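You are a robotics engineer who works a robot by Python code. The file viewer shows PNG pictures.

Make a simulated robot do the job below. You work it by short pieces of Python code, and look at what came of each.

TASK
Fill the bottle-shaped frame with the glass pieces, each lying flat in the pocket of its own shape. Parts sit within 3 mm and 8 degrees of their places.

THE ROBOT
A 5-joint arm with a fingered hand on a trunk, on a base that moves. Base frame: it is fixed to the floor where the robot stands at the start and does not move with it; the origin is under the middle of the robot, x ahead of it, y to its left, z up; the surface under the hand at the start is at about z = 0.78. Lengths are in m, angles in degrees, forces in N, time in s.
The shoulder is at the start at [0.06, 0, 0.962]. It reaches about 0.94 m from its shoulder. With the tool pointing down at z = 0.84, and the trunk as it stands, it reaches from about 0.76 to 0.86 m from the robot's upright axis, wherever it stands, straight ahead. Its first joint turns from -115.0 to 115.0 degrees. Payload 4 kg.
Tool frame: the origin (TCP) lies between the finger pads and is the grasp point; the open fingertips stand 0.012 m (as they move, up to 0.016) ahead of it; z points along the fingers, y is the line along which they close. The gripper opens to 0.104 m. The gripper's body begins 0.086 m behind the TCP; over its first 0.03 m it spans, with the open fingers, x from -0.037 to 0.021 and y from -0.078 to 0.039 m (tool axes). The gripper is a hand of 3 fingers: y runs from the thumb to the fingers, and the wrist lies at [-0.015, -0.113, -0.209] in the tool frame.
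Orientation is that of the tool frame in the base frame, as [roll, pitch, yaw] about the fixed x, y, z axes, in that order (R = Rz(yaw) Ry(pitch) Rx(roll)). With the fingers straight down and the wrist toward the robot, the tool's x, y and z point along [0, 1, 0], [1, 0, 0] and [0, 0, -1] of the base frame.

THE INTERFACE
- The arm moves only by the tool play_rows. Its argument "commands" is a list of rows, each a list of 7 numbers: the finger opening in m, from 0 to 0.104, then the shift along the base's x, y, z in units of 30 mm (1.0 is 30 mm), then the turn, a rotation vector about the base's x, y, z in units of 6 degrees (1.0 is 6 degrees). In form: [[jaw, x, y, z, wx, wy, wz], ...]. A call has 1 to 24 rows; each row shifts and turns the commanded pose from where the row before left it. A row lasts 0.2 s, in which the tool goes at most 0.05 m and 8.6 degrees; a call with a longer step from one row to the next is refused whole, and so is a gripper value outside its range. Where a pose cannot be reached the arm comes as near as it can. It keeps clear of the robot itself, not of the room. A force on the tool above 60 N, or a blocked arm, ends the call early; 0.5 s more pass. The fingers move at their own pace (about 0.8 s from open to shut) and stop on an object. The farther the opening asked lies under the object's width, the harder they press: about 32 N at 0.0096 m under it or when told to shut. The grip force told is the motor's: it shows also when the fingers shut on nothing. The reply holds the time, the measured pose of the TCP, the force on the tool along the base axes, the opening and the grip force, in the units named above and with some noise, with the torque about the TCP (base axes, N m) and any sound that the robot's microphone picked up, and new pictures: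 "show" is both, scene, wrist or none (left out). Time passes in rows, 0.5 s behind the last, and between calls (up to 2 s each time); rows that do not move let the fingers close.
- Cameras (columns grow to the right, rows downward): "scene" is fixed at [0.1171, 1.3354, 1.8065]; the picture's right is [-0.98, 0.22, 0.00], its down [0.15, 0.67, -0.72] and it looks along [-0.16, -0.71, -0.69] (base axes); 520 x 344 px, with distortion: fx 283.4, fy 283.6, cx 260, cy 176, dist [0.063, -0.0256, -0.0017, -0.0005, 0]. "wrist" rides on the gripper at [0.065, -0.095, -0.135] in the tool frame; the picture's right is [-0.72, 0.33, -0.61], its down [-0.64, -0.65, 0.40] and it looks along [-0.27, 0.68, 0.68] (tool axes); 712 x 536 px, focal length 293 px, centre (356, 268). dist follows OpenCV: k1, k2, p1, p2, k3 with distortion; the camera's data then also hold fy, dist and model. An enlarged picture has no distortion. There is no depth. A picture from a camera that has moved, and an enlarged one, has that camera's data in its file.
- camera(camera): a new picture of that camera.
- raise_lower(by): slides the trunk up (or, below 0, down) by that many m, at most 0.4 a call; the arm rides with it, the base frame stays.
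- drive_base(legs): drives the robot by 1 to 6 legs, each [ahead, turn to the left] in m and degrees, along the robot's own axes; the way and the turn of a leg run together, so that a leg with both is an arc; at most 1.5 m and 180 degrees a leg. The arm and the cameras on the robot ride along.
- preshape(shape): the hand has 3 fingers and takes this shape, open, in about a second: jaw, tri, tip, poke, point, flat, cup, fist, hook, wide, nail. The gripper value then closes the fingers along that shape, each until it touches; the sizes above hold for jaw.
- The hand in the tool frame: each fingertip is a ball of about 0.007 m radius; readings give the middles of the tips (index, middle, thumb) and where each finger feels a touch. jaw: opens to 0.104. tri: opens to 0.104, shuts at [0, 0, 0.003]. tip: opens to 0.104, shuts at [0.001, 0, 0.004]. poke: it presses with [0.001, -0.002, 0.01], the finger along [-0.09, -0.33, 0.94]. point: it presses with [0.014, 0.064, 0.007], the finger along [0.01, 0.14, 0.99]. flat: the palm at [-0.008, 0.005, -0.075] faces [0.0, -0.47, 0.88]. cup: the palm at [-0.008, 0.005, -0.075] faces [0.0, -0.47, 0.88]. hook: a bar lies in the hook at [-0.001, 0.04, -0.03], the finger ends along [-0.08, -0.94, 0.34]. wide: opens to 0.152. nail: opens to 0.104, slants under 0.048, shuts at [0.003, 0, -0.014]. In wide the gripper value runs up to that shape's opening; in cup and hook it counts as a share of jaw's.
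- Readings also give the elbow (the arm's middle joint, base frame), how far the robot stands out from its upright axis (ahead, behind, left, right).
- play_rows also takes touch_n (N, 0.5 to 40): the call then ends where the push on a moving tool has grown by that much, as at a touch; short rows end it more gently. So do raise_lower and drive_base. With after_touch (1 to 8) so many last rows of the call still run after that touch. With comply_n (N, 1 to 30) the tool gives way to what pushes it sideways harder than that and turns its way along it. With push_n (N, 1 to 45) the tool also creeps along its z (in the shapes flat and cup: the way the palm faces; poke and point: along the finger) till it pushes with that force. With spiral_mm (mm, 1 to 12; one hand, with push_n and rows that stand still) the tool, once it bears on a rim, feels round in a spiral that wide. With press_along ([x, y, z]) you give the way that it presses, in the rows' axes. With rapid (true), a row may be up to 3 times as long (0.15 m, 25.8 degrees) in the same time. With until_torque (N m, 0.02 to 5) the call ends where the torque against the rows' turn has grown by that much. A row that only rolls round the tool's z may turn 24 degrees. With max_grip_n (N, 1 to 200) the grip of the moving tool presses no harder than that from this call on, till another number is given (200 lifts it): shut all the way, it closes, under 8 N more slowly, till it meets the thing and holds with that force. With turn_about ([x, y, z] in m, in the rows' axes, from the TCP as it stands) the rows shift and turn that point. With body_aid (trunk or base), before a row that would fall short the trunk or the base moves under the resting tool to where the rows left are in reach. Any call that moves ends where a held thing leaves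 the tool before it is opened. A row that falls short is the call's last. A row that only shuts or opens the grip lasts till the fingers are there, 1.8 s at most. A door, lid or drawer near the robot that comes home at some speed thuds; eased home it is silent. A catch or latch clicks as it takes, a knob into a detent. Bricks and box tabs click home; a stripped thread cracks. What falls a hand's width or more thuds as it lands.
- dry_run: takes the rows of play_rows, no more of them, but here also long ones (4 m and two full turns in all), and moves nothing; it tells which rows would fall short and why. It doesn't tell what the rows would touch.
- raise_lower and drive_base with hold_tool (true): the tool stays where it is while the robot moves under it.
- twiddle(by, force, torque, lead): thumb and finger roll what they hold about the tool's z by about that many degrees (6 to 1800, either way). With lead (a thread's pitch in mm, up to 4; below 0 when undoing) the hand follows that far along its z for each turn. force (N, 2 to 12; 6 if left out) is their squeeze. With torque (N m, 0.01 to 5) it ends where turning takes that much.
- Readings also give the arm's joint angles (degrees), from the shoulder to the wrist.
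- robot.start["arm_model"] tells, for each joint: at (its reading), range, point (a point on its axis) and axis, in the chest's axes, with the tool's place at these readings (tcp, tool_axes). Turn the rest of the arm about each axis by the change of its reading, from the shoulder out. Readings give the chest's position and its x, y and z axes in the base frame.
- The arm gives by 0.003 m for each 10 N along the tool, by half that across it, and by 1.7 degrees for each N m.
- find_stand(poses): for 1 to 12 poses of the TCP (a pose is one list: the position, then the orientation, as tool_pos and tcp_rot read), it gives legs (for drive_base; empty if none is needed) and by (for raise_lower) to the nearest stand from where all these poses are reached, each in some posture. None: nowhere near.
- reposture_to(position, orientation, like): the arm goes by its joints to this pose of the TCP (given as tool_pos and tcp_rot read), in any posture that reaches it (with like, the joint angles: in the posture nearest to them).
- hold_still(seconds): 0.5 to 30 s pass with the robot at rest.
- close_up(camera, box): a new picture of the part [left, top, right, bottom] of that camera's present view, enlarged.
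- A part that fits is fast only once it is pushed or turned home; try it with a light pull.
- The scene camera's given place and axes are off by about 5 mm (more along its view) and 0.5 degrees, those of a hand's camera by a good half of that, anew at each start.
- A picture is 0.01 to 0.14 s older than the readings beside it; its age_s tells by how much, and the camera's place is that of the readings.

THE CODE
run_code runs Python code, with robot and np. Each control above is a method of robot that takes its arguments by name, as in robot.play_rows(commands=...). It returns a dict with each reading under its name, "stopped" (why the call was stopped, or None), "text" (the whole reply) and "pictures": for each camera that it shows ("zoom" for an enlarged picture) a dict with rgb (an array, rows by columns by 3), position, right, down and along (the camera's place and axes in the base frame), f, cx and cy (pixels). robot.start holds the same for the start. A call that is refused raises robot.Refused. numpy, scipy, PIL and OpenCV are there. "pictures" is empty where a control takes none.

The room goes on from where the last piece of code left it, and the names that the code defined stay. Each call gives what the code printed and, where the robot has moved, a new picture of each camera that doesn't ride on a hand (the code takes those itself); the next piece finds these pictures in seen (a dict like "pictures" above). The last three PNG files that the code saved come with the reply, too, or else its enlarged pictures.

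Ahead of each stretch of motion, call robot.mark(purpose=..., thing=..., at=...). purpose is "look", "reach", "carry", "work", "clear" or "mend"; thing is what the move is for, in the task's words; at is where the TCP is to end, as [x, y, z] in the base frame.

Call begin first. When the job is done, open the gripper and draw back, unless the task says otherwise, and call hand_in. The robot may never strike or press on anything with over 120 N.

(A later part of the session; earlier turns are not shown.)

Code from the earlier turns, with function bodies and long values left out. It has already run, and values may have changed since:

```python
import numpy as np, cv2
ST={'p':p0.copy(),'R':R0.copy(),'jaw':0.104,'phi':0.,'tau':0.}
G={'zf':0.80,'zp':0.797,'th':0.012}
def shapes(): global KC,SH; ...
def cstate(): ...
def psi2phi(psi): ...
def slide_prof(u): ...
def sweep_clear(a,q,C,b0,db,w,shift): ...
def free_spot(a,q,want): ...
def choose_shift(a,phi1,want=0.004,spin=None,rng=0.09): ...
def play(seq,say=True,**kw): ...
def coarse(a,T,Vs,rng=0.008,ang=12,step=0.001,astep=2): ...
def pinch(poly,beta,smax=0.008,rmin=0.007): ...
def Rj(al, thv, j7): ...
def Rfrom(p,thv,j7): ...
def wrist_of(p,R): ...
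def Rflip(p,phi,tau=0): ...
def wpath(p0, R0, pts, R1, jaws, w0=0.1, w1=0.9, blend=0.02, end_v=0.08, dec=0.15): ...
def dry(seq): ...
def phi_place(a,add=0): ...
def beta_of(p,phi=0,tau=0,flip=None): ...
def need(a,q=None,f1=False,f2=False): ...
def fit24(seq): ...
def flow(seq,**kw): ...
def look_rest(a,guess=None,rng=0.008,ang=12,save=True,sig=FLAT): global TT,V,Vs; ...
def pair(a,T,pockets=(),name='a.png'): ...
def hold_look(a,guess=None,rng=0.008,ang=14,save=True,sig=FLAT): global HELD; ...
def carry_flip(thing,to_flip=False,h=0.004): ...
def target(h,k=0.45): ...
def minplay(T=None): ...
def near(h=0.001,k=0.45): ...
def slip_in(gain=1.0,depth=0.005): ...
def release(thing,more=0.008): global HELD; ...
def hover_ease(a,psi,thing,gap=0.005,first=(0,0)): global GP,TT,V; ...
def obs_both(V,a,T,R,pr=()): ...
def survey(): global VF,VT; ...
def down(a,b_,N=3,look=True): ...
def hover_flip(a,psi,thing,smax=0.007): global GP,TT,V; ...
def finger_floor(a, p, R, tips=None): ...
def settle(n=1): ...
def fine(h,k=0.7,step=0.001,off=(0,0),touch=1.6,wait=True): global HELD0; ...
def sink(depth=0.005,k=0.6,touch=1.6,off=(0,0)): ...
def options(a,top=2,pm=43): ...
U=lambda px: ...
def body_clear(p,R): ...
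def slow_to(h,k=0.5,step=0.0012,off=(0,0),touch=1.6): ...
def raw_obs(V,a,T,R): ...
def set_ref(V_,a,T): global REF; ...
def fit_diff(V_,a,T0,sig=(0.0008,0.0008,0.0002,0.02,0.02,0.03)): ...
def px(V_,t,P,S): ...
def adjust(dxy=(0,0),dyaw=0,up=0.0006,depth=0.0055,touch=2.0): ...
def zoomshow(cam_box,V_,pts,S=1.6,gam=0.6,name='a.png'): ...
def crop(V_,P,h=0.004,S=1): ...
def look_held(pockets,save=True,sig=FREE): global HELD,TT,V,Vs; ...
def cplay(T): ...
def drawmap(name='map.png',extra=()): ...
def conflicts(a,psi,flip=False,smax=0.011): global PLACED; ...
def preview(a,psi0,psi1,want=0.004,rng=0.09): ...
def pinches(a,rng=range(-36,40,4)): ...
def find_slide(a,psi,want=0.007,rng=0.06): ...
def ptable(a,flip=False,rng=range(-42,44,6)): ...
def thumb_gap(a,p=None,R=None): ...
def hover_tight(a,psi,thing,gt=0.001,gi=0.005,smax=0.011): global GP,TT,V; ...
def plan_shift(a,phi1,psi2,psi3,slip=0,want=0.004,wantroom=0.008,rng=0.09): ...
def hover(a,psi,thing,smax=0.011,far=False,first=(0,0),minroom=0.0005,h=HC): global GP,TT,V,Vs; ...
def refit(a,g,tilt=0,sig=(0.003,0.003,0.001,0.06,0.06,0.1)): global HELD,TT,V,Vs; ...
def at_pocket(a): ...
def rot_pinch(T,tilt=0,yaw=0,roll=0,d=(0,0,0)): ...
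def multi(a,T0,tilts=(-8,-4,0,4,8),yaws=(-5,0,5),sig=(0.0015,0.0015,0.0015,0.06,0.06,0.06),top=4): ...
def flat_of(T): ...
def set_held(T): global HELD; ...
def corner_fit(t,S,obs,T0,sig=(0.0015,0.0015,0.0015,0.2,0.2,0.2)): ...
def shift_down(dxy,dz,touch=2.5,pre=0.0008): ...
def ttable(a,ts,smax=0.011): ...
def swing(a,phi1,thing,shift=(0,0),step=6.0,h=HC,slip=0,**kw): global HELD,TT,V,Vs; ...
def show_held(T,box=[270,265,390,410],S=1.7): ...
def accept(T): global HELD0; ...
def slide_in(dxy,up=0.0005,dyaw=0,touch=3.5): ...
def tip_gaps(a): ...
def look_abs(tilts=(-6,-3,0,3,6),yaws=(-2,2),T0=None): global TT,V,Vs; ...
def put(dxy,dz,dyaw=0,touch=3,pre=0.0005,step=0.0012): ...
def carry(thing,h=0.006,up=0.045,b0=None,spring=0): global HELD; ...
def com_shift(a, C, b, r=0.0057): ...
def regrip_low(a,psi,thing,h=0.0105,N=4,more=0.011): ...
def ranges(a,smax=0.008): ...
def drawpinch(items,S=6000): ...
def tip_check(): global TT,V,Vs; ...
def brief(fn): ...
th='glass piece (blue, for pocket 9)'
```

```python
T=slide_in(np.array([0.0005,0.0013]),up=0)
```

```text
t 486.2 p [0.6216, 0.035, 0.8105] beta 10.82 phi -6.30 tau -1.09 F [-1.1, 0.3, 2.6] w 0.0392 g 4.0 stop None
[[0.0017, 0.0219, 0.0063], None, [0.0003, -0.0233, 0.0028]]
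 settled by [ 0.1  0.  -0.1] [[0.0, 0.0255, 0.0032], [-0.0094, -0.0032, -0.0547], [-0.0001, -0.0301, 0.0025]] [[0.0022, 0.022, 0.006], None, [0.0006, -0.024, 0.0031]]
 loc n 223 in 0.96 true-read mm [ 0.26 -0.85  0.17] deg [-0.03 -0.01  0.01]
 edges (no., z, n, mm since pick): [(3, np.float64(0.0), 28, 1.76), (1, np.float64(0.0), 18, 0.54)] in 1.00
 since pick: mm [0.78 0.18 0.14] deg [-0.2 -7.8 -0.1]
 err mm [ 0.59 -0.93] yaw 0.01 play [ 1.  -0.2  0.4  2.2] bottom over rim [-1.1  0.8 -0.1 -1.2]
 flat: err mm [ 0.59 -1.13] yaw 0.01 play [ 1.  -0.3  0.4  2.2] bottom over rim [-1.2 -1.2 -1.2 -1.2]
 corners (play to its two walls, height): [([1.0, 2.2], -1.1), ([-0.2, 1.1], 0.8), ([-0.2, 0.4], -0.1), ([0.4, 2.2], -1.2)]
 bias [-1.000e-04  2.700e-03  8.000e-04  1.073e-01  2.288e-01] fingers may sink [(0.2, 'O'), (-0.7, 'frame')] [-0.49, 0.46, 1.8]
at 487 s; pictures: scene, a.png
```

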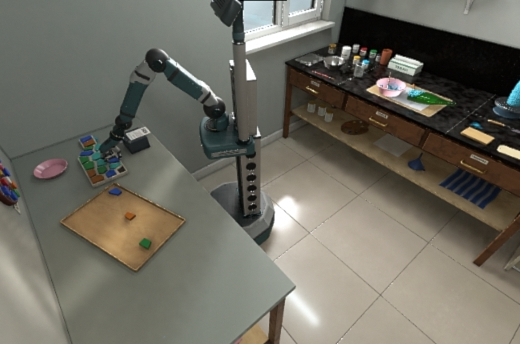

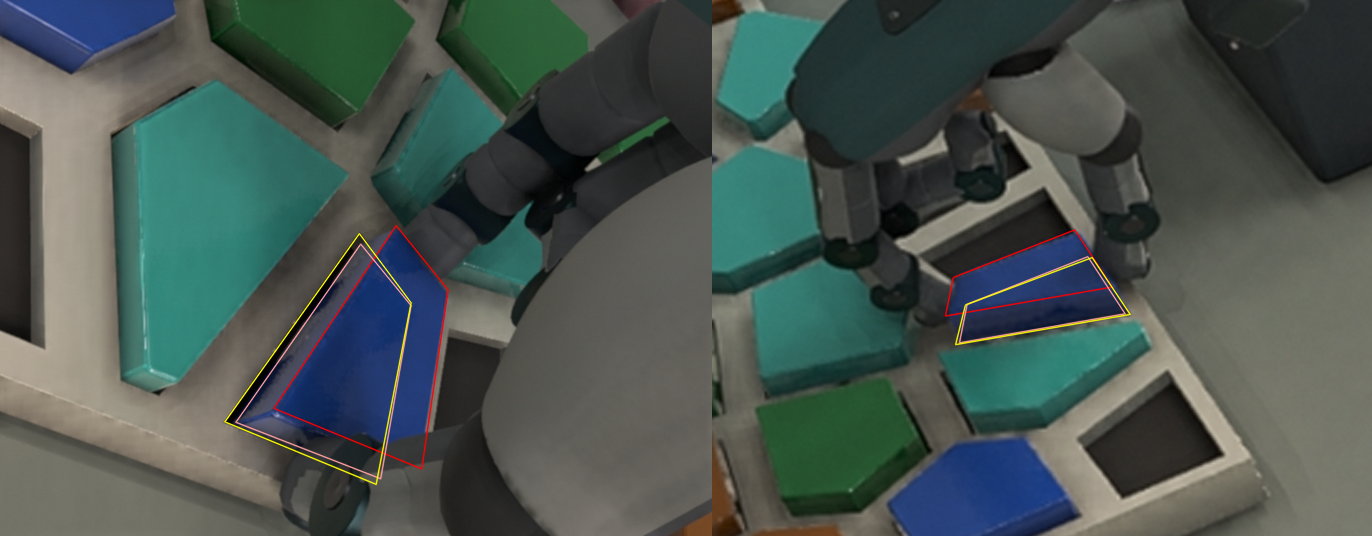

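```python
T=slide_in(np.array([-0.0003,0.0012]),up=0.0001)
```

```text
t 487.6 p [0.6215, 0.0357, 0.8112] beta 10.72 phi -6.30 tau -1.09 F [-0.9, -0.6, 1.4] w 0.0395 g 3.9 stop None
[[0.0024, 0.0241, 0.007], None, [0.0011, -0.0237, 0.0033]]
 settled by [-0.1  0.   0. ] [[-0.0001, 0.0249, 0.0049], [-0.0094, -0.0032, -0.0547], [-0.0001, -0.0301, 0.0025]] [[0.0021, 0.025, 0.0087], None, [0.0007, -0.023, 0.0029]]
 loc n 227 in 0.94 true-read mm [ 0.71 -0.56 -0.81] deg [ 0.06 -0.08  0.14]
 edges (no., z, n, mm since pick): [(3, np.float64(0.0), 28, 1.12), (1, np.float64(0.0), 18, 0.16)] in 1.00
 since pick: mm [0.55 0.09 0.15] deg [-0.5 -4.1 -0.1]
 err mm [0.64 0.41] yaw 0.13 play [1.7 1.1 0.4 0.6] bottom over rim [-0.4 -0.7 -0.8 -0.7]
 flat: err mm [0.62 0.43] yaw 0.13 play [1.7 1.1 0.4 0.6] bottom over rim [-0.8 -0.8 -0.8 -0.8]
 corners (play to its two walls, height): [([0.7, 1.7], -0.4), ([1.1, 1.8], -0.7), ([0.4, 1.2], -0.8), ([0.4, 0.6], -0.7)]
 bias [-0.0005  0.0029  0.0011  0.1303  0.3198] fingers may sink [(-1.4, 'O'), (-0.9, 'frame')] [-0.86, -0.79, 2.14]
at 488 s; pictures: scene, a.png
```

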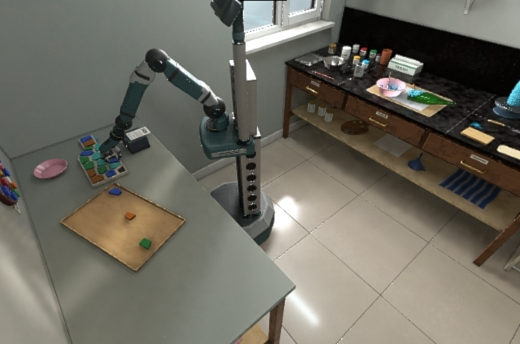

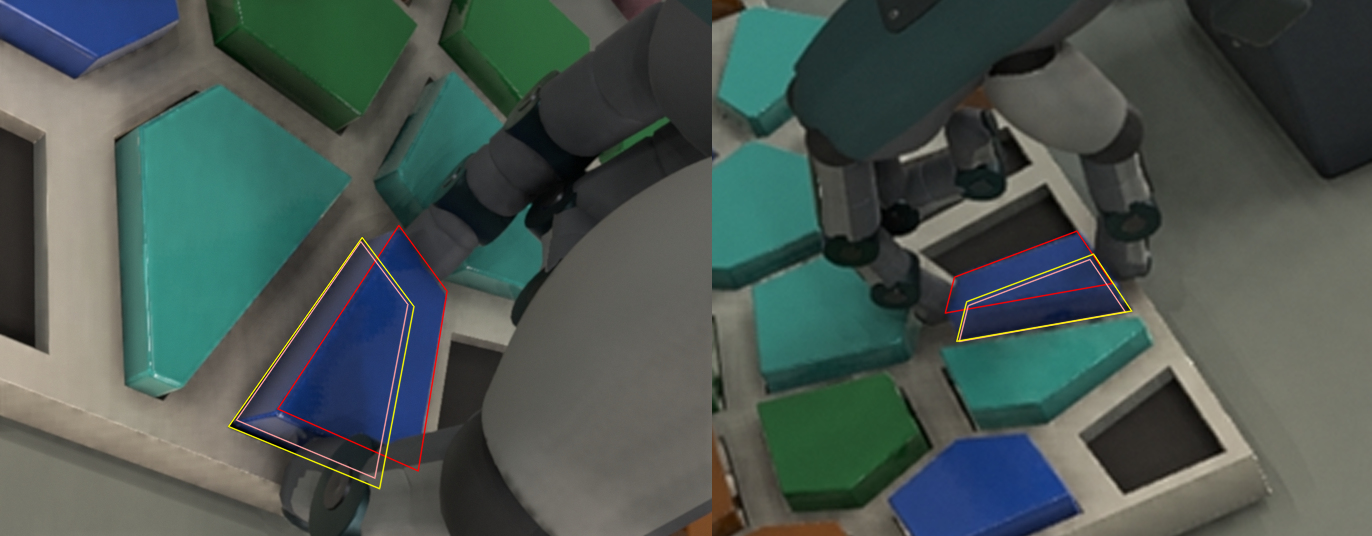

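```python
release(th,more=0.006)
```

```text
t 489.2 p [0.6211, 0.036, 0.8109] beta 10.72 phi -6.30 tau -1.09 F [-1.5, 0.0, 1.4] w 0.0442 g 0.0 stop None
[[-0.0011, 0.0314, 0.008], None, None]
 loc n 235 in 0.93 true-read mm [ 0.76 -0.53 -0.81] deg [ 0.06 -0.02  0.17]
 seat H None d mm [-1.4  1.3] yaw 0.5 top over rim [7.7 8.1 8.4 8.2] (130, 0.95, [16, 40, 14, 53])
 seat H 135 d mm [-1.1  0.8] yaw 0.8 top over rim [8.4 7.9 7.8 8.1] (94, 0.84, [21, 39, 14, 5])
at 489 s; pictures: scene, a.png
```

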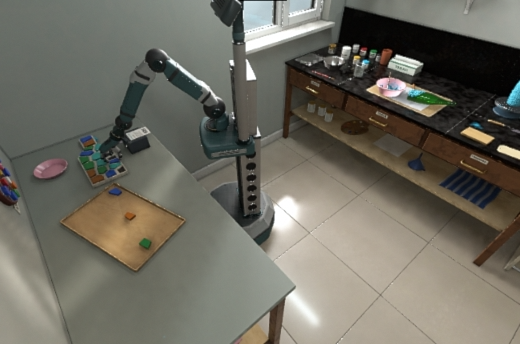

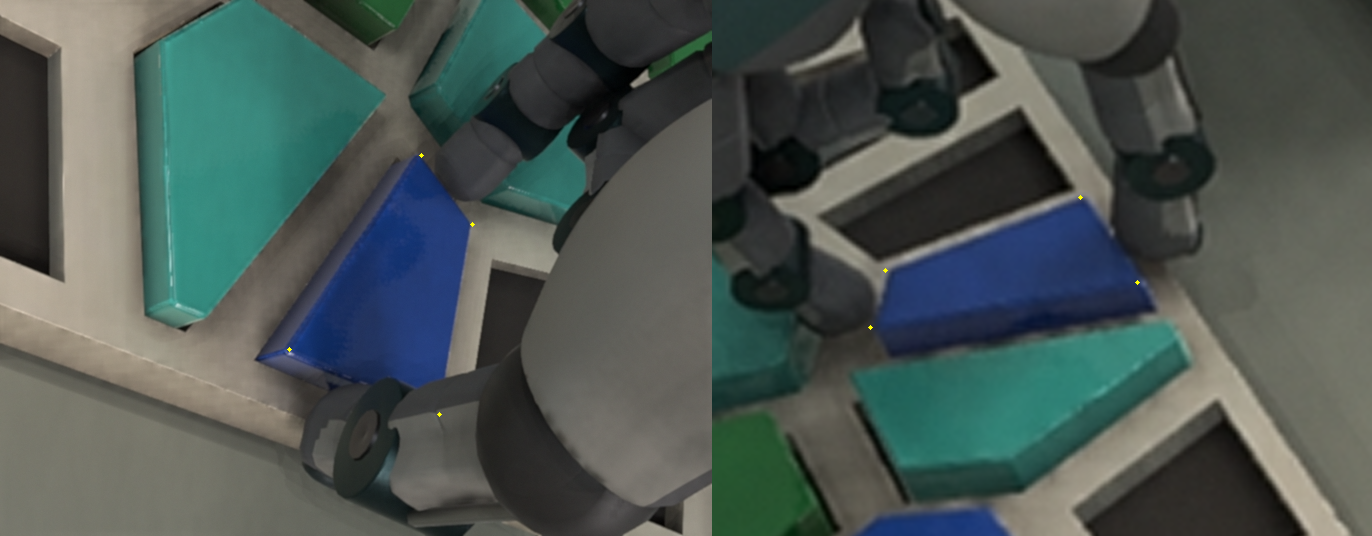

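```python
a='I'; th='glass piece (orange, for pocket 10)'
b_=hover(a,0,th,far=True,first=(0,0),h=0.0100)
```

```text
I pinch phi -0.0 w 0.0268 ang 15 s 0.000 open 0.0408 slack 0.0644 [(116.0, 'rim'), (71.4, 'rim')]
t 492.7 p [0.5058, 0.4302, 0.814] beta 42.40 phi -0.00 tau 0.10 F [0.6, 0.0, 0.1] w 0.0411 g 0.0 stop None
 loc n 70 in 1.00 true-read mm [-0.72 -0.28 -1.12] deg [ 0.05 -0.03  0.08]
 bias [ 0.0019  0.0012  0.0038 -0.0196 -0.0458]
 fit I p [0.506  0.4305 0.7983] yaw -70.21 tilt x -0.00 y -0.00 (142, 0.86, [34, 41, 18, 29])
 now ang 15 s 0.000 w 0.0268 need 114.6 moved [-0.4 -0.2 -0.2]
at 493 s; pictures: scene, a.png
```

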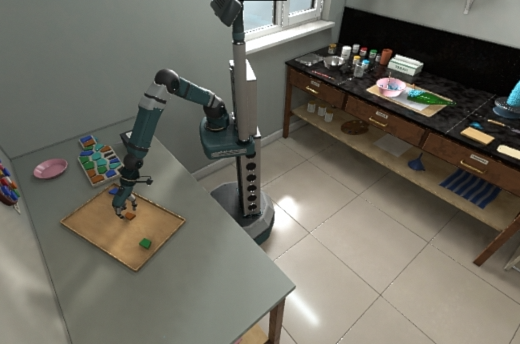

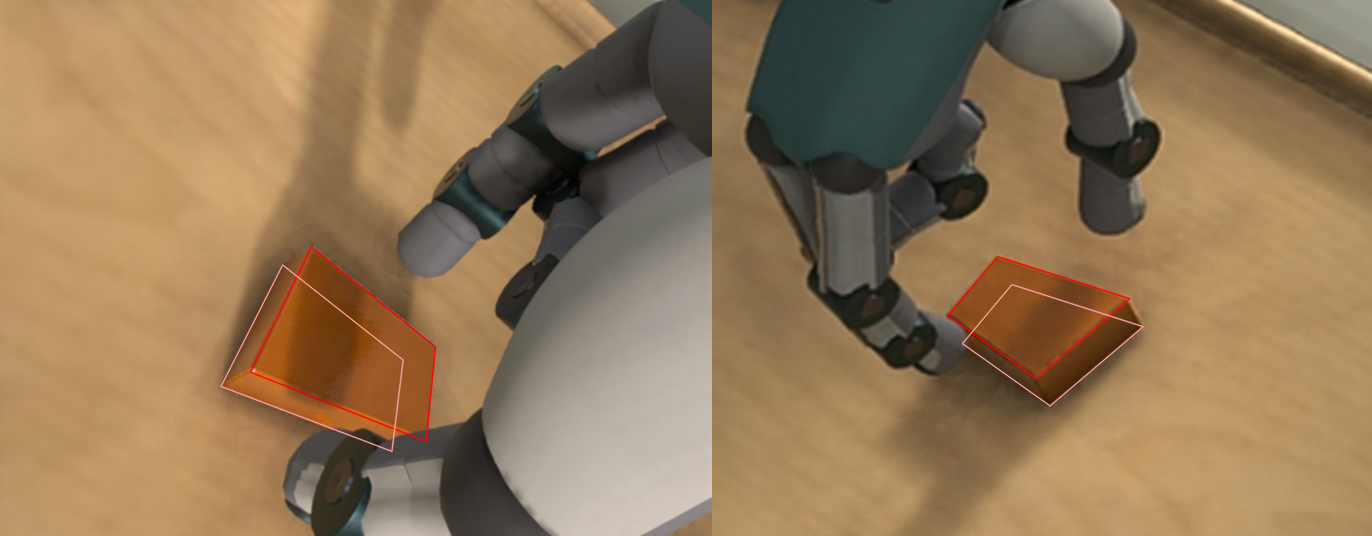

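```python
brief(down); brief(swing); print(b_, cstate(), ST['r']['tool_pos'] if 'tool_pos' in ST['r'] else ST['r'].keys())
```

```text
## down 
 GP unpack_sequence(5) =>p, phi =>op, b =>sh np r_ p, phi 0 build_tuple(3) binary_subscr np r_ 0.6 b_ None 2 binary_slice * 0.6 b_ 2 binary_subscr * 0 0 build_tuple(4) binary_subscr + =>c1 
 play line c1, op 0.005 call3 3 ('touch_n',) call2 =>r 
 r 'stopped' binary_subscr to_bool pop_jump_if_false(to L1) print r get|self 'touch' call1 call1 RuntimeError 'touched on the way down' call1 raise_varargs(1) 
 c1 copy|self call0 =>c2, c2 None 2 binary_slice sh uvec b call1 * -= swap(4) swap(3) swap(2) => 
 play line c2, op 1 ('n',) call3 int abs sh call1 0.0007 compare_op(>) call1 * line c2 0.0 1 c2 ('n', 'a') call4 + N ('max_grip_n',) call2 =>r print r 'fingertips' binary_subscr r get|self 'touch' call1 call2 
 look to_bool pop_jump_if_false(to L2) hold_look a call1 return_const(None) return_const(None)
## swing 
 TT unpack_sequence(2) =>tp, tR cstate call0 =>c0 CM 'p' binary_subscr CM 'R' binary_subscr TC @ + =>C0 tp, tR TC @ + =>Ct qof a call1 =>q ST 'beta' binary_subscr =>b0 
 np r_ shift, dz pop_jump_if_not_none(to L1) np clip|self G 'floor' binary_subscr h + Ct 2 binary_subscr - -0.0006 0.0002 call3 jump_forward(to L2) dz build_tuple(2) binary_subscr =>dC 
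 C0 c0 dC phi1 build_tuple(4) <code object pose at 0x7f4aeb195140, file "<string>", line 5> make_function set_function_attribute(closure) =>pose 
 np linspace|self 0 1 60 call3 =>us, us get_iter u swap(2) build_list(0) swap(2) get_iter for_iter(to L4) =>u pose u call1 list_append(2) jump_backward(to L3) end_for =>L =>u np array|self L get_iter l swap(2) build_list(0) swap(2) get_iter for_iter(to L6) =>l l 0 binary_subscr list_append(2) jump_backward(to L5) end_for swap(2) =>l call1 =>Ps Ro from_matrix|self L get_iter l swap(2) build_list(0) swap(2) get_iter for_iter(to L8) =>l l 1 binary_subscr list_append(2) jump_backward(to L7) end_for swap(2) =>l call1 =>Rs 
 np r_ 0 np cumsum|self np maximum|self np degrees|self Rs 1 None binary_slice Rs None -1 binary_slice inv|self call0 * magnitude|self call0 call1 step / np linalg norm|self np diff|self Ps 0 ('axis',) call2 1 ('axis',) call2 0.016 / call2 call1 build_tuple(2) binary_subscr =>S 
 min 24 int np ceil|self S -1 binary_subscr call1 call1 2 + call2 =>n np minimum|self 1 np minimum|self np arange|self 1 n 1 + call2 2 / np arange|self n 0 -1 call3 3 / call2 call2 =>v np interp|self np cumsum|self v call1 v sum|self call0 / S -1 binary_subscr * S us call3 get_iter u swap(2) build_list(0) swap(2) get_iter for_iter(to L10) =>u pose u call1 list_append(2) jump_backward(to L9) end_for =>seq =>u 
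 dry seq call1 =>dr dr startswith|self 'every' call1 to_bool pop_jump_if_true(to L11)  dr call0 raise_varargs(1) 
 robot mark|self 'work' thing seq -1 binary_subscr 0 binary_subscr get_iter v swap(2) build_list(0) swap(2) get_iter for_iter(to L13) =>v float v call1 list_append(2) jump_backward(to L12) end_for swap(2) =>v ('purpose', 'thing', 'at') call3 
 play seq build_tuple(1) build_map(0) kw dict_merge(1) call1 =>r print r 'fingertips' binary_subscr r get|self 'touch' call1 call2 
 wrap ST 'beta' binary_subscr b0 - call1 =>db wview call0 =>V localize V near_pieces a call1 ('pieces',) call2 =>TT sview TT 0 binary_subscr call1 =>Vs TT unpack_sequence(2) =>tp, tR tp, tR TC @ + =>C1 
 np r_ C1 None 2 binary_slice R2 np radians|self db slip + call1 call1 q None 2 binary_slice Ct None 2 binary_slice - @ + q 2 binary_subscr db + slip + build_tuple(2) binary_subscr =>g build_list(0) =>out 
 coarse a T2 g G 'zp' binary_subscr call2 V Vs build_list(2) 0.004 12 call5 0 binary_subscr build_list(1) (-5, 0, 5) get_iter y_ swap(2) build_list(0) swap(2) get_iter for_iter(to L15) =>y_ T2 g 0 0 y_ build_list(3) + G 'zp' binary_subscr call2 list_append(2) jump_backward(to L14) end_for swap(2) =>y_ + =>starts 
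 starts get_iter for_iter(to L18) =>T0 
 fit3d a T0 V Vs build_list(2) (0.004, 0.004, 0.0008, 0.05, 0.05, 0.15) (0.003, 0.0018, 0.0012) prisms a call1 False ('sig', 'Rs', 'prisms', 'say') call7 unpack_sequence(2) =>T =>info 
 info to_bool pop_jump_if_true(to L17) jump_backward(to L16) out append|self info 0 binary_subscr info 1 binary_subscr * T info build_tuple(3) call1 jump_backward(to L16) 
 end_for 
 max out <code object <lambda> at 0x7f4aead92e90, file "<string>", line 19> make_function ('key',) call2 unpack_sequence(3) =>sc =>T =>info T REST a => a, tR T T 0 binary_subscr tp - @ tR T T 1 binary_subscr @ build_tuple(3) =>HELD pair a T call2 
 print ' fit' descr T call1 info out get_iter o swap(2) build_list(0) swap(2) get_iter for_iter(to L20) =>o round o 0 binary_subscr call1 list_append(2) jump_backward(to L19) end_for swap(2) =>o 'turned %.1f of %.1f' wrap qof a call1 2 binary_subscr q 2 binary_subscr - call1 db build_tuple(2) % call5 
 print ' in hand mm' HELD 1 binary_subscr 1000 * round|self 1 call1 'tips over floor' r 'fingertips' binary_subscr None None 2 build_slice(3) binary_subscr get_iter t swap(2) build_list(0) swap(2) get_iter for_iter(to L22) =>t float round tp, tR np array|self t call1 @ + 2 binary_subscr 1000 * G 'floor' binary_subscr 1000 * - 1 call2 call1 list_append(2) jump_backward(to L21) end_for swap(2) =>t 'bottom' bottom a T call2 None None build_slice(2) 2 build_tuple(2) binary_subscr G 'floor' binary_subscr - 1000 * round|self 1 call1 'need %.1f' need a FLIP 0 binary_subscr ('f1',) call2 % call7 
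 r 'stopped' binary_subscr to_bool pop_jump_if_false(to L23) RuntimeError 'stopped in the swing' call1 raise_varargs(1) return_const(None) swap(2) 
 swap(2) =>u reraise(0) swap(2) swap(2) =>l reraise(0) swap(2) swap(2) =>l reraise(0) swap(2) 
 swap(2) =>u reraise(0) swap(2) 
 swap(2) =>v reraise(0) swap(2) 
 swap(2) =>y_ reraise(0) swap(2) 
 swap(2) =>o reraise(0) swap(2) 
 swap(2) =>t reraise(0)
[ 0.00186884  0.00123554  0.00377807 -0.01963851 -0.04577359] [ 0.50694598  0.43115945  0.81665423 -0.          0.        ] [0.5058, 0.4302, 0.814]
at 493 s; pictures: none, as the robot has not moved
```

```python
down(a,b_,N=4)
for ps in (-34,-38,-42):
    d=plan_shift(a,psi2phi(44),ps,ps+74,slip=-3)
```

```text
t 493.8 p [0.5073, 0.4291, 0.8008] beta 42.40 phi -0.00 tau 0.10 F [-0.2, 0.1, -0.2] w 0.0411 g 0.1 stop None
t 495.3 p [0.5073, 0.4291, 0.8013] beta 42.40 phi -0.00 tau -0.00 F [0.9, 0.0, 0.1] w 0.021 g 3.6 stop None
[[0.0004, 0.0187, 0.004], [-0.0078, -0.0034, -0.0518], [-0.0006, -0.0185, 0.0026]] [[0.0006, 0.0144, 0.0041], None, [0.0014, -0.0133, 0.0028]]
 loc n 82 in 0.99 true-read mm [-0.47  1.32 -1.59] deg [-0.05 -0.02  0.11]
 fit I p [0.5048 0.43   0.7984] yaw -71.46 tilt x -0.00 y 0.00 (110, 0.78, [35, 23, 5, 23])
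  score 0.72
 in hand mm [ 1.1 -1.8  1.3] tips over floor [9.4, 10.8] need 115.9 bias [ 0.0008  0.0013  0.0027  0.0469 -0.0169]
 slide mm [0. 0.] (np.float64(0.0729), [(113.4, 'rim'), (68.8, 'rim')], np.float64(0.064), 'next ang 8', 'need then 71')
 slide mm [0. 0.] (np.float64(0.0729), [(111.9, 'rim'), (69.8, 'rim')], np.float64(0.0641), 'next ang 10', 'need then 71')
 slide mm [0. 0.] (np.float64(0.0729), [(110.9, 'rim'), (71.5, 'rim')], np.float64(0.0648), 'next ang 14', 'need then 71')
at 495 s; pictures: scene, a.png
```

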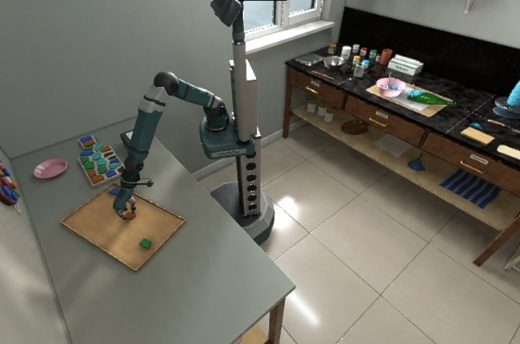

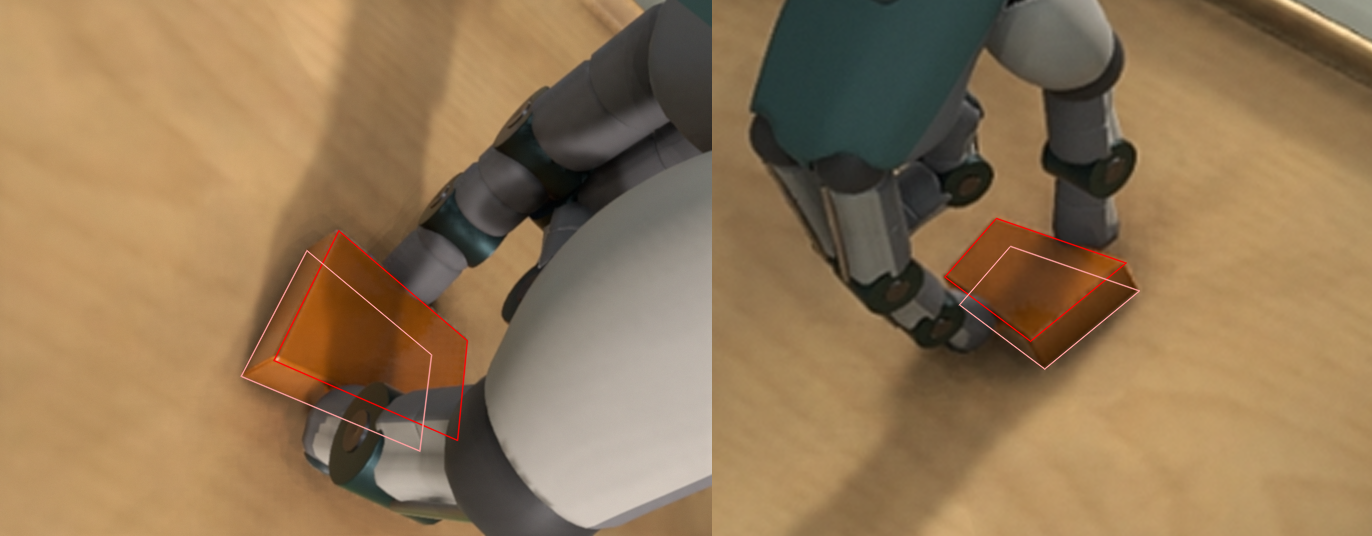

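```python
swing(a,psi2phi(44),th,np.zeros(2),slip=-4)
pinches(a,range(-48,-24,2))
```

```text
t 498.6 p [0.5041, 0.4304, 0.7996] beta 90.25 phi -46.80 tau -0.14 F [-0.2, 0.0, 2.0] w 0.0245 g 3.7 stop None
[[0.0004, 0.0187, 0.004], [-0.0081, -0.0028, -0.0559], [-0.0008, -0.0189, 0.0026]] [[-0.0002, 0.0144, 0.0029], None, [0.0, -0.0128, 0.0023]]
numpy/_core/fromnumeric.py:3860: RuntimeWarning: Mean of empty slice.
  return _methods._mean(a, axis=axis, dtype=dtype,
numpy/_core/_methods.py:144: RuntimeWarning: invalid value encountered in scalar divide
  ret = ret.dtype.type(ret / rcount)
 loc n 0 in nan true-read mm [-1.65  0.86  1.06] deg [ 0.01 -0.12  0.11]
 fit p [0.5036 0.4309 0.7986] yaw -27.69 tilt x -0.48 y -1.36 (18, 1.0, [1, 1, 12, 4]) [18, 18, 17, 14] turned 43.8 of 47.8
 in hand mm [ 0.7 -0.4  2.2] tips over floor [11.3, 13.1] bottom [-0.3 -0.   0.9  0.6] need 72.2
-48 ang 19 s 3 corner 7 w 40 [(109.8, 'rim'), (74.6, 'rim')] []
-46 ang 17 s 2 corner 7 w 40 [(110.1, 'rim'), (73.4, 'rim')] []
-44 ang 15 s 1 corner 7 w 40 [(110.3, 'rim'), (72.2, 'rim')] []
-42 ang 13 s 0 corner 7 w 40 [(110.6, 'rim'), (71.0, 'rim')] []
-40 ang 11 s 0 corner 8 w 40 [(111.4, 'rim'), (70.6, 'rim')] []
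-38 ang 9 s 0 corner 9 w 40 [(112.2, 'rim'), (70.0, 'rim')] []
-36 ang 7 s 0 corner 10 w 40 [(113.0, 'rim'), (69.5, 'rim')] []
-34 ang 9 s 0 corner 10 w 40 [(113.8, 'rim'), (69.0, 'rim')] ['i:O* 0.4']
-32 ang 11 s 0 corner 9 w 40 [(114.5, 'rim'), (68.4, 'rim')] ['i:O* 0.3']
-30 ang 13 s 0 corner 8 w 40 [(115.3, 'rim'), (67.8, 'rim')] ['i:O* 0.2']
-28 ang 15 s 0 corner 7 w 40 [(116.0, 'rim'), (67.2, 'rim')] 
-26 ang 17 s -1 corner 7 w 41 [(116.1, 'rim'), (65.8, 'rim')]
at 499 s; pictures: scene, a.png
```

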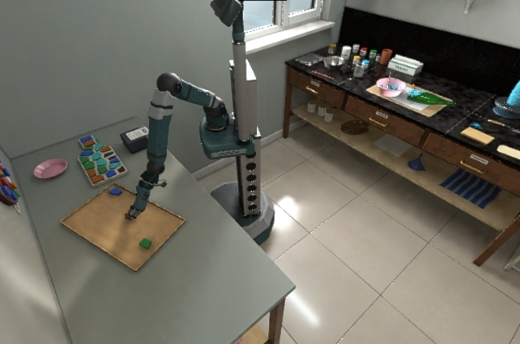

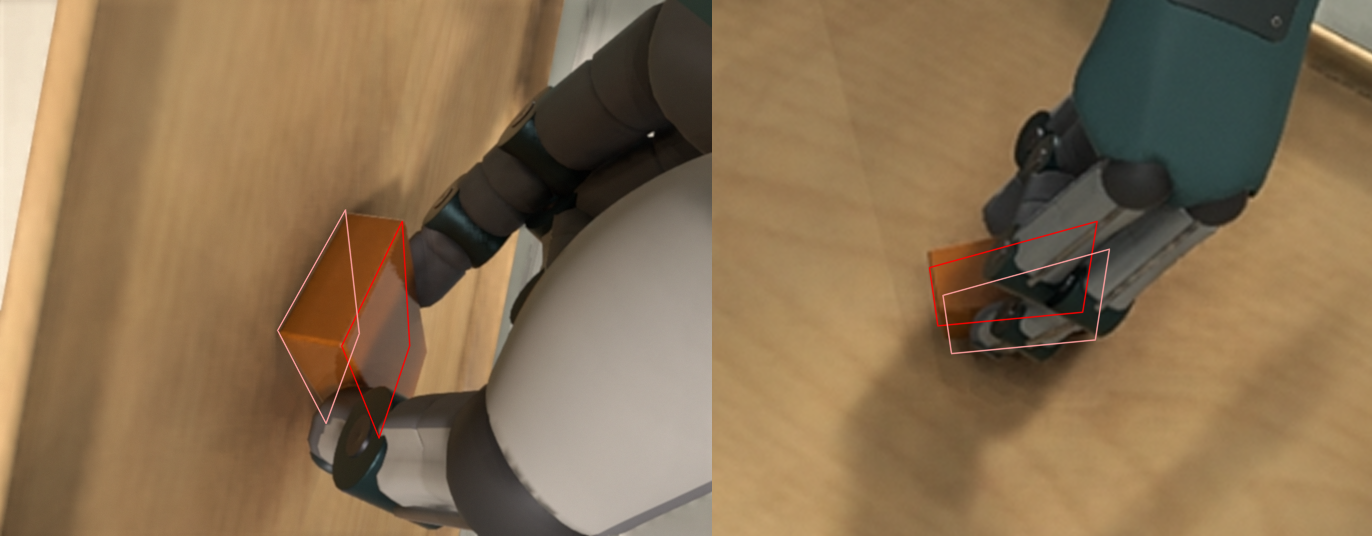

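```python
b_=hover(a,-39,th,h=0.0104)
```

```text
I pinch phi 37.6 w 0.0397 ang 10 s 0.000 open 0.0537 slack 0.0633 [(111.8, 'rim'), (70.3, 'rim')]
t 504.0 p [0.5046, 0.4253, 0.8149] beta 1.36 phi 37.40 tau 0.08 F [-1.5, 0.3, -0.3] w 0.0525 g 0.0 stop None
 loc n 56 in 1.00 true-read mm [1.18 0.52 0.1 ] deg [ 0.03 -0.05 -0.03]
 bias [ 0.      0.0028  0.0013  0.1781 -0.026 ]
 fit I p [0.5031 0.429  0.7984] yaw -28.38 tilt x -0.00 y -0.00 (126, 0.98, [19, 42, 21, 42])
 now ang 10 s 0.000 w 0.0396 need 72.8 moved [-0.5 -1.8 -0.7]
at 504 s; pictures: scene, a.png
```

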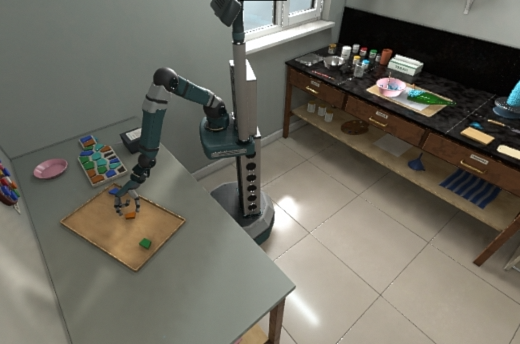

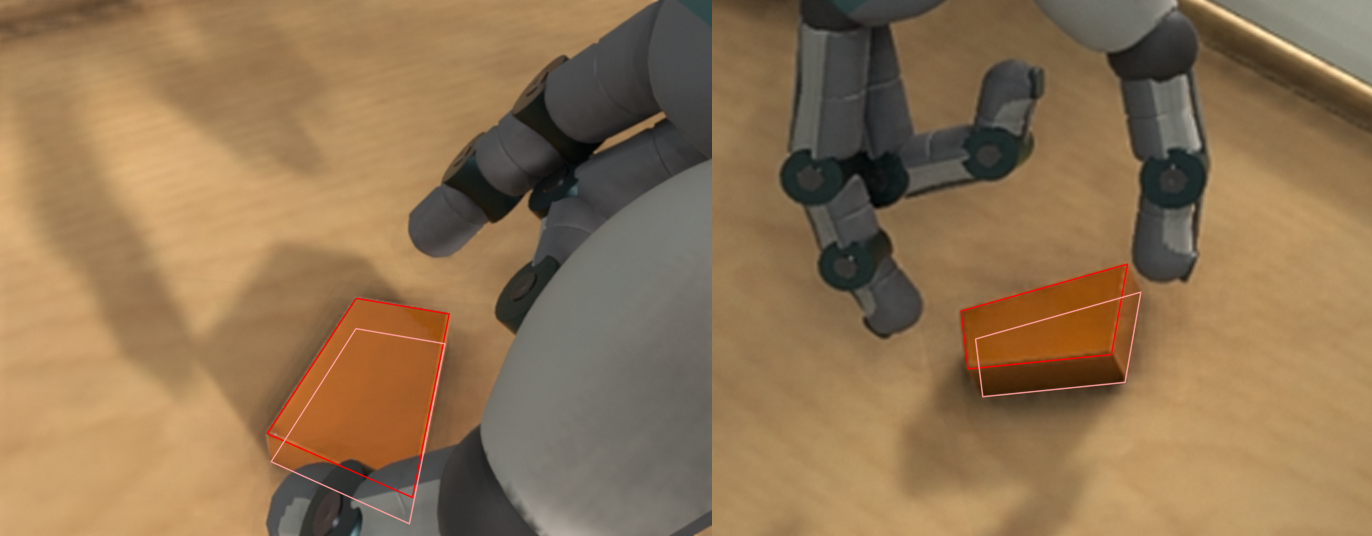

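```python
down(a,b_,N=4)
pe=phi_place(a); print('pe',pe, phi_place(a,3), phi_place(a,-3))
```

```text
t 505.1 p [0.5042, 0.427, 0.8001] beta 1.38 phi 37.40 tau 0.24 F [0.2, -0.1, -0.3] w 0.0525 g 0.0 stop None
t 506.6 p [0.5042, 0.427, 0.8003] beta 1.36 phi 37.40 tau 0.08 F [0.3, 0.3, 0.1] w 0.0366 g 4.3 stop None
[[0.0003, 0.0239, 0.0039], [-0.0089, -0.0041, -0.0524], [0.0004, -0.0282, 0.003]] [[-0.0001, 0.0187, 0.004], None, [-0.0012, -0.0217, 0.0026]]
 loc n 45 in 1.00 true-read mm [ 1.52 -0.71 -1.08] deg [ 0.2   0.11 -0.11]
 fit I p [0.5014 0.4286 0.7983] yaw -28.66 tilt x 0.00 y 0.00 (122, 0.88, [13, 41, 11, 42])
  score 0.70
 in hand mm [ 1.4 -4.3  2.2] tips over floor [9.9, 10.8] need 73.2 bias [-0.0005  0.0022  0.0013  0.0053 -0.182 ]
pe -24.941657305998337 -28.075365354274044 -22.042632455880938
at 507 s; pictures: scene, a.png
```

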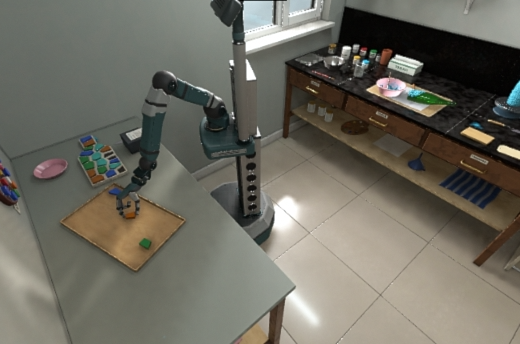

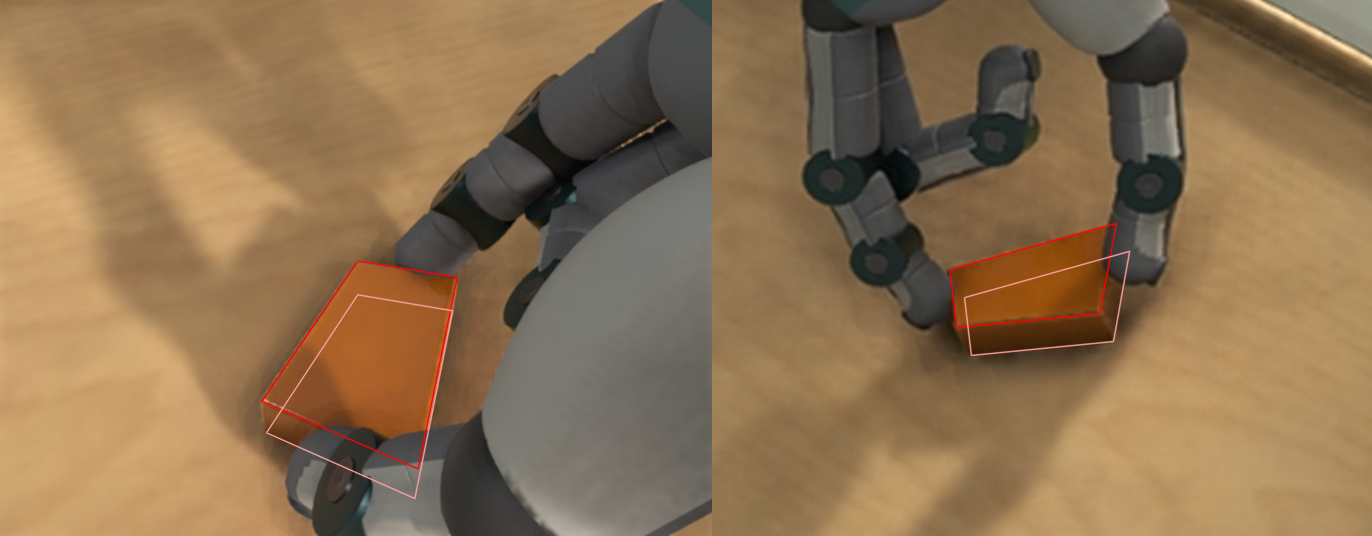

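```python
swing(a,-36,th,np.zeros(2),dz=-0.0004,slip=-4)
at_pocket(a); print(phi_place(a))
```

```text
t 511.2 p [0.5012, 0.4301, 0.7988] beta 83.86 phi -36.10 tau -0.08 F [-0.1, 0.2, -0.2] w 0.0365 g 3.8 stop None
[[-0.0009, 0.0249, 0.0036], [-0.0088, -0.0026, -0.0549], [-0.0001, -0.0262, 0.003]] [[-0.0012, 0.019, 0.0053], None, [-0.0013, -0.0205, 0.0032]]
 loc n 0 in nan true-read mm [-0.71 -0.62 -0.23] deg [ 0.11  0.02 -0.15]
 fit p [0.501  0.4273 0.7984] yaw 55.16 tilt x -0.37 y 0.83 (18, 0.89, [3, 2, 11, 0]) [16, 12, 13, 15] turned 83.8 of 82.5
 in hand mm [-0.5 -2.1  0.6] tips over floor [9.9, 9.8] bottom [ 0.4 -0.  -0.2  0.1] need -10.7
at pocket [ 6.36800e-01 -2.90000e-03  8.15000e-01 -2.38235e+01 -6.62000e-01] [ 7.  -0.   1.6  6.3] [(4.9, 'O'), (3.8, 'frame')]
-23.437038710831832
at 511 s; pictures: scene, a.png
```

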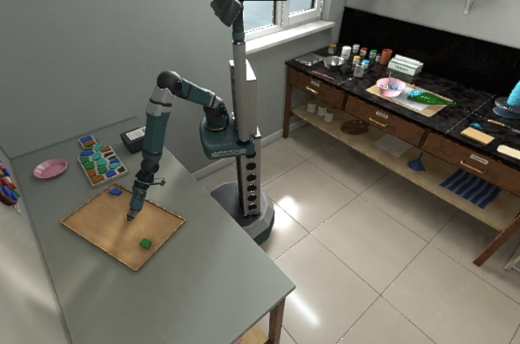

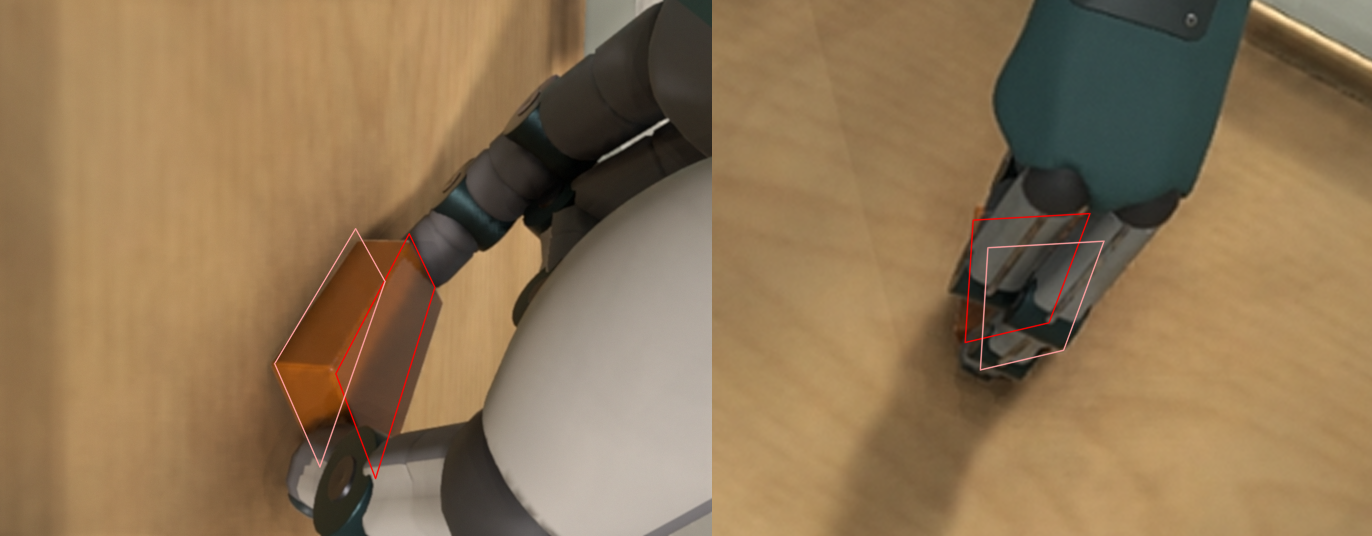

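```python
z=robot.close_up(camera='wrist',box=[200,220,520,460])
Z=z['pictures']['zoom']; print({k:v for k,v in Z.items() if k!='rgb'}, Z['rgb'].shape)
from PIL import Image
im=Image.fromarray(Z['rgb']); im=im.resize((im.width*2,im.height*2),Image.LANCZOS); im.save('a.png'); print(im.size)
print(SH[a], G['th'])
brief(look_abs); brief(carry)
```

```text
{'position': array([0.3591, 0.3489, 0.8689]), 'right': array([0.2546, 0.2972, 0.9202]), 'down': array([ 0.6794, -0.7323,  0.0486]), 'along': array([ 0.6882,  0.6128, -0.3884]), 'f': 652.1, 'cx': 347.1, 'cy': 107.8, 'age_s': 0.036} (536, 712, 3)
(1424, 1072)
[[-0.02271498  0.00488597]
 [-0.00922323 -0.02321965]
 [ 0.02453314  0.00292593]
 [ 0.01112099  0.01932763]] 0.01195472007580531
## look_abs 
 HELD 0 binary_subscr =>a wview call0 =>V heldT toolpose V call1 call0 =>Tg localize V near_pockets call0 () SH a binary_subscr Tg build_tuple(2) build_list(1) ('extra',) call4 =>TT sview TT 0 binary_subscr call1 =>Vs heldT TT call0 =>T0 
 multi a, T0 tilts, yaws (0.001, 0.001, 0.001, 0.05, 0.05, 0.05) 3 ('tilts', 'yaws', 'sig', 'top') call6 =>T 
 print ' moved in hand mm' T 0 binary_subscr T0 0 binary_subscr - 1000 * round|self 1 call1 'deg' np degrees|self Ro from_matrix|self TT 1 binary_subscr T T 1 binary_subscr @ T0 1 binary_subscr T @ TT 1 binary_subscr @ call1 as_rotvec|self call0 call1 round|self 1 call1 call4 
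 print ' flat:' '' ('end',) call2 report flat_of T call1 call1 cplay T call1 accept T call1 pair a, T AS a binary_subscr build_list(1) 'b.png' call4 show_held T call1 print ' bias' bias call0 round|self 4 call1 'fingers may sink' finger_floor a build_list(1) TT list_extend(1) call6 call0 call4 T return_value
## carry 
 HELD 0 binary_subscr =>a set_held rot_pinch heldT TT call0 spring call2 call1 
 aim KC AS a binary_subscr binary_subscr 0 G 'zf' binary_subscr h + call3 =>x Rat x None 3 binary_slice x 3 binary_subscr x 4 binary_subscr call3 =>R print 'at pocket phi %.1f tau %.1f tilt %.1f' x 3 binary_subscr x 4 binary_subscr np degrees|self np arccos|self heldT x None 3 binary_slice R call2 1 binary_subscr (2, 2) binary_subscr call1 call1 build_tuple(3) % body_clear x None 3 binary_slice 0 0 h 0.002 + build_list(3) - R call2 finger_floor a, x None 3 binary_slice 0 0 h build_list(3) - R call3 call3 
 x, b0 pop_jump_if_not_none(to L1) np array|self build_list(0) (-0.0009, 0.0019, 0.0008, 0.1, 0.3) list_extend(1) call1 jump_forward(to L2) np array|self b0 call1 + =>x robot mark|self 'carry' thing float x 0 binary_subscr call1 float x 1 binary_subscr call1 float x 2 binary_subscr h - 0.003 - call1 build_list(3) ('purpose', 'thing', 'at') call3 REST pop|self a None call2 
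 flow path lift up call1 x 0 binary_subscr x 1 binary_subscr x 2 binary_subscr 0.032 + x 3 binary_subscr x 4 binary_subscr 0 build_tuple(6) build_list(0) x list_extend(1) 0 list_append(1) call6 build_list(3) 0.025 0.025 build_list(2) 0.05 0.12 ('blend', 'end_v', 'dec') call4 call1 =>r 
 r 'stopped' binary_subscr to_bool pop_jump_if_false(to L3) RuntimeError 'stopped' call1 raise_varargs(1) 
 settle call0 look_abs call0 return_value
at 511 s; pictures: a.png
```

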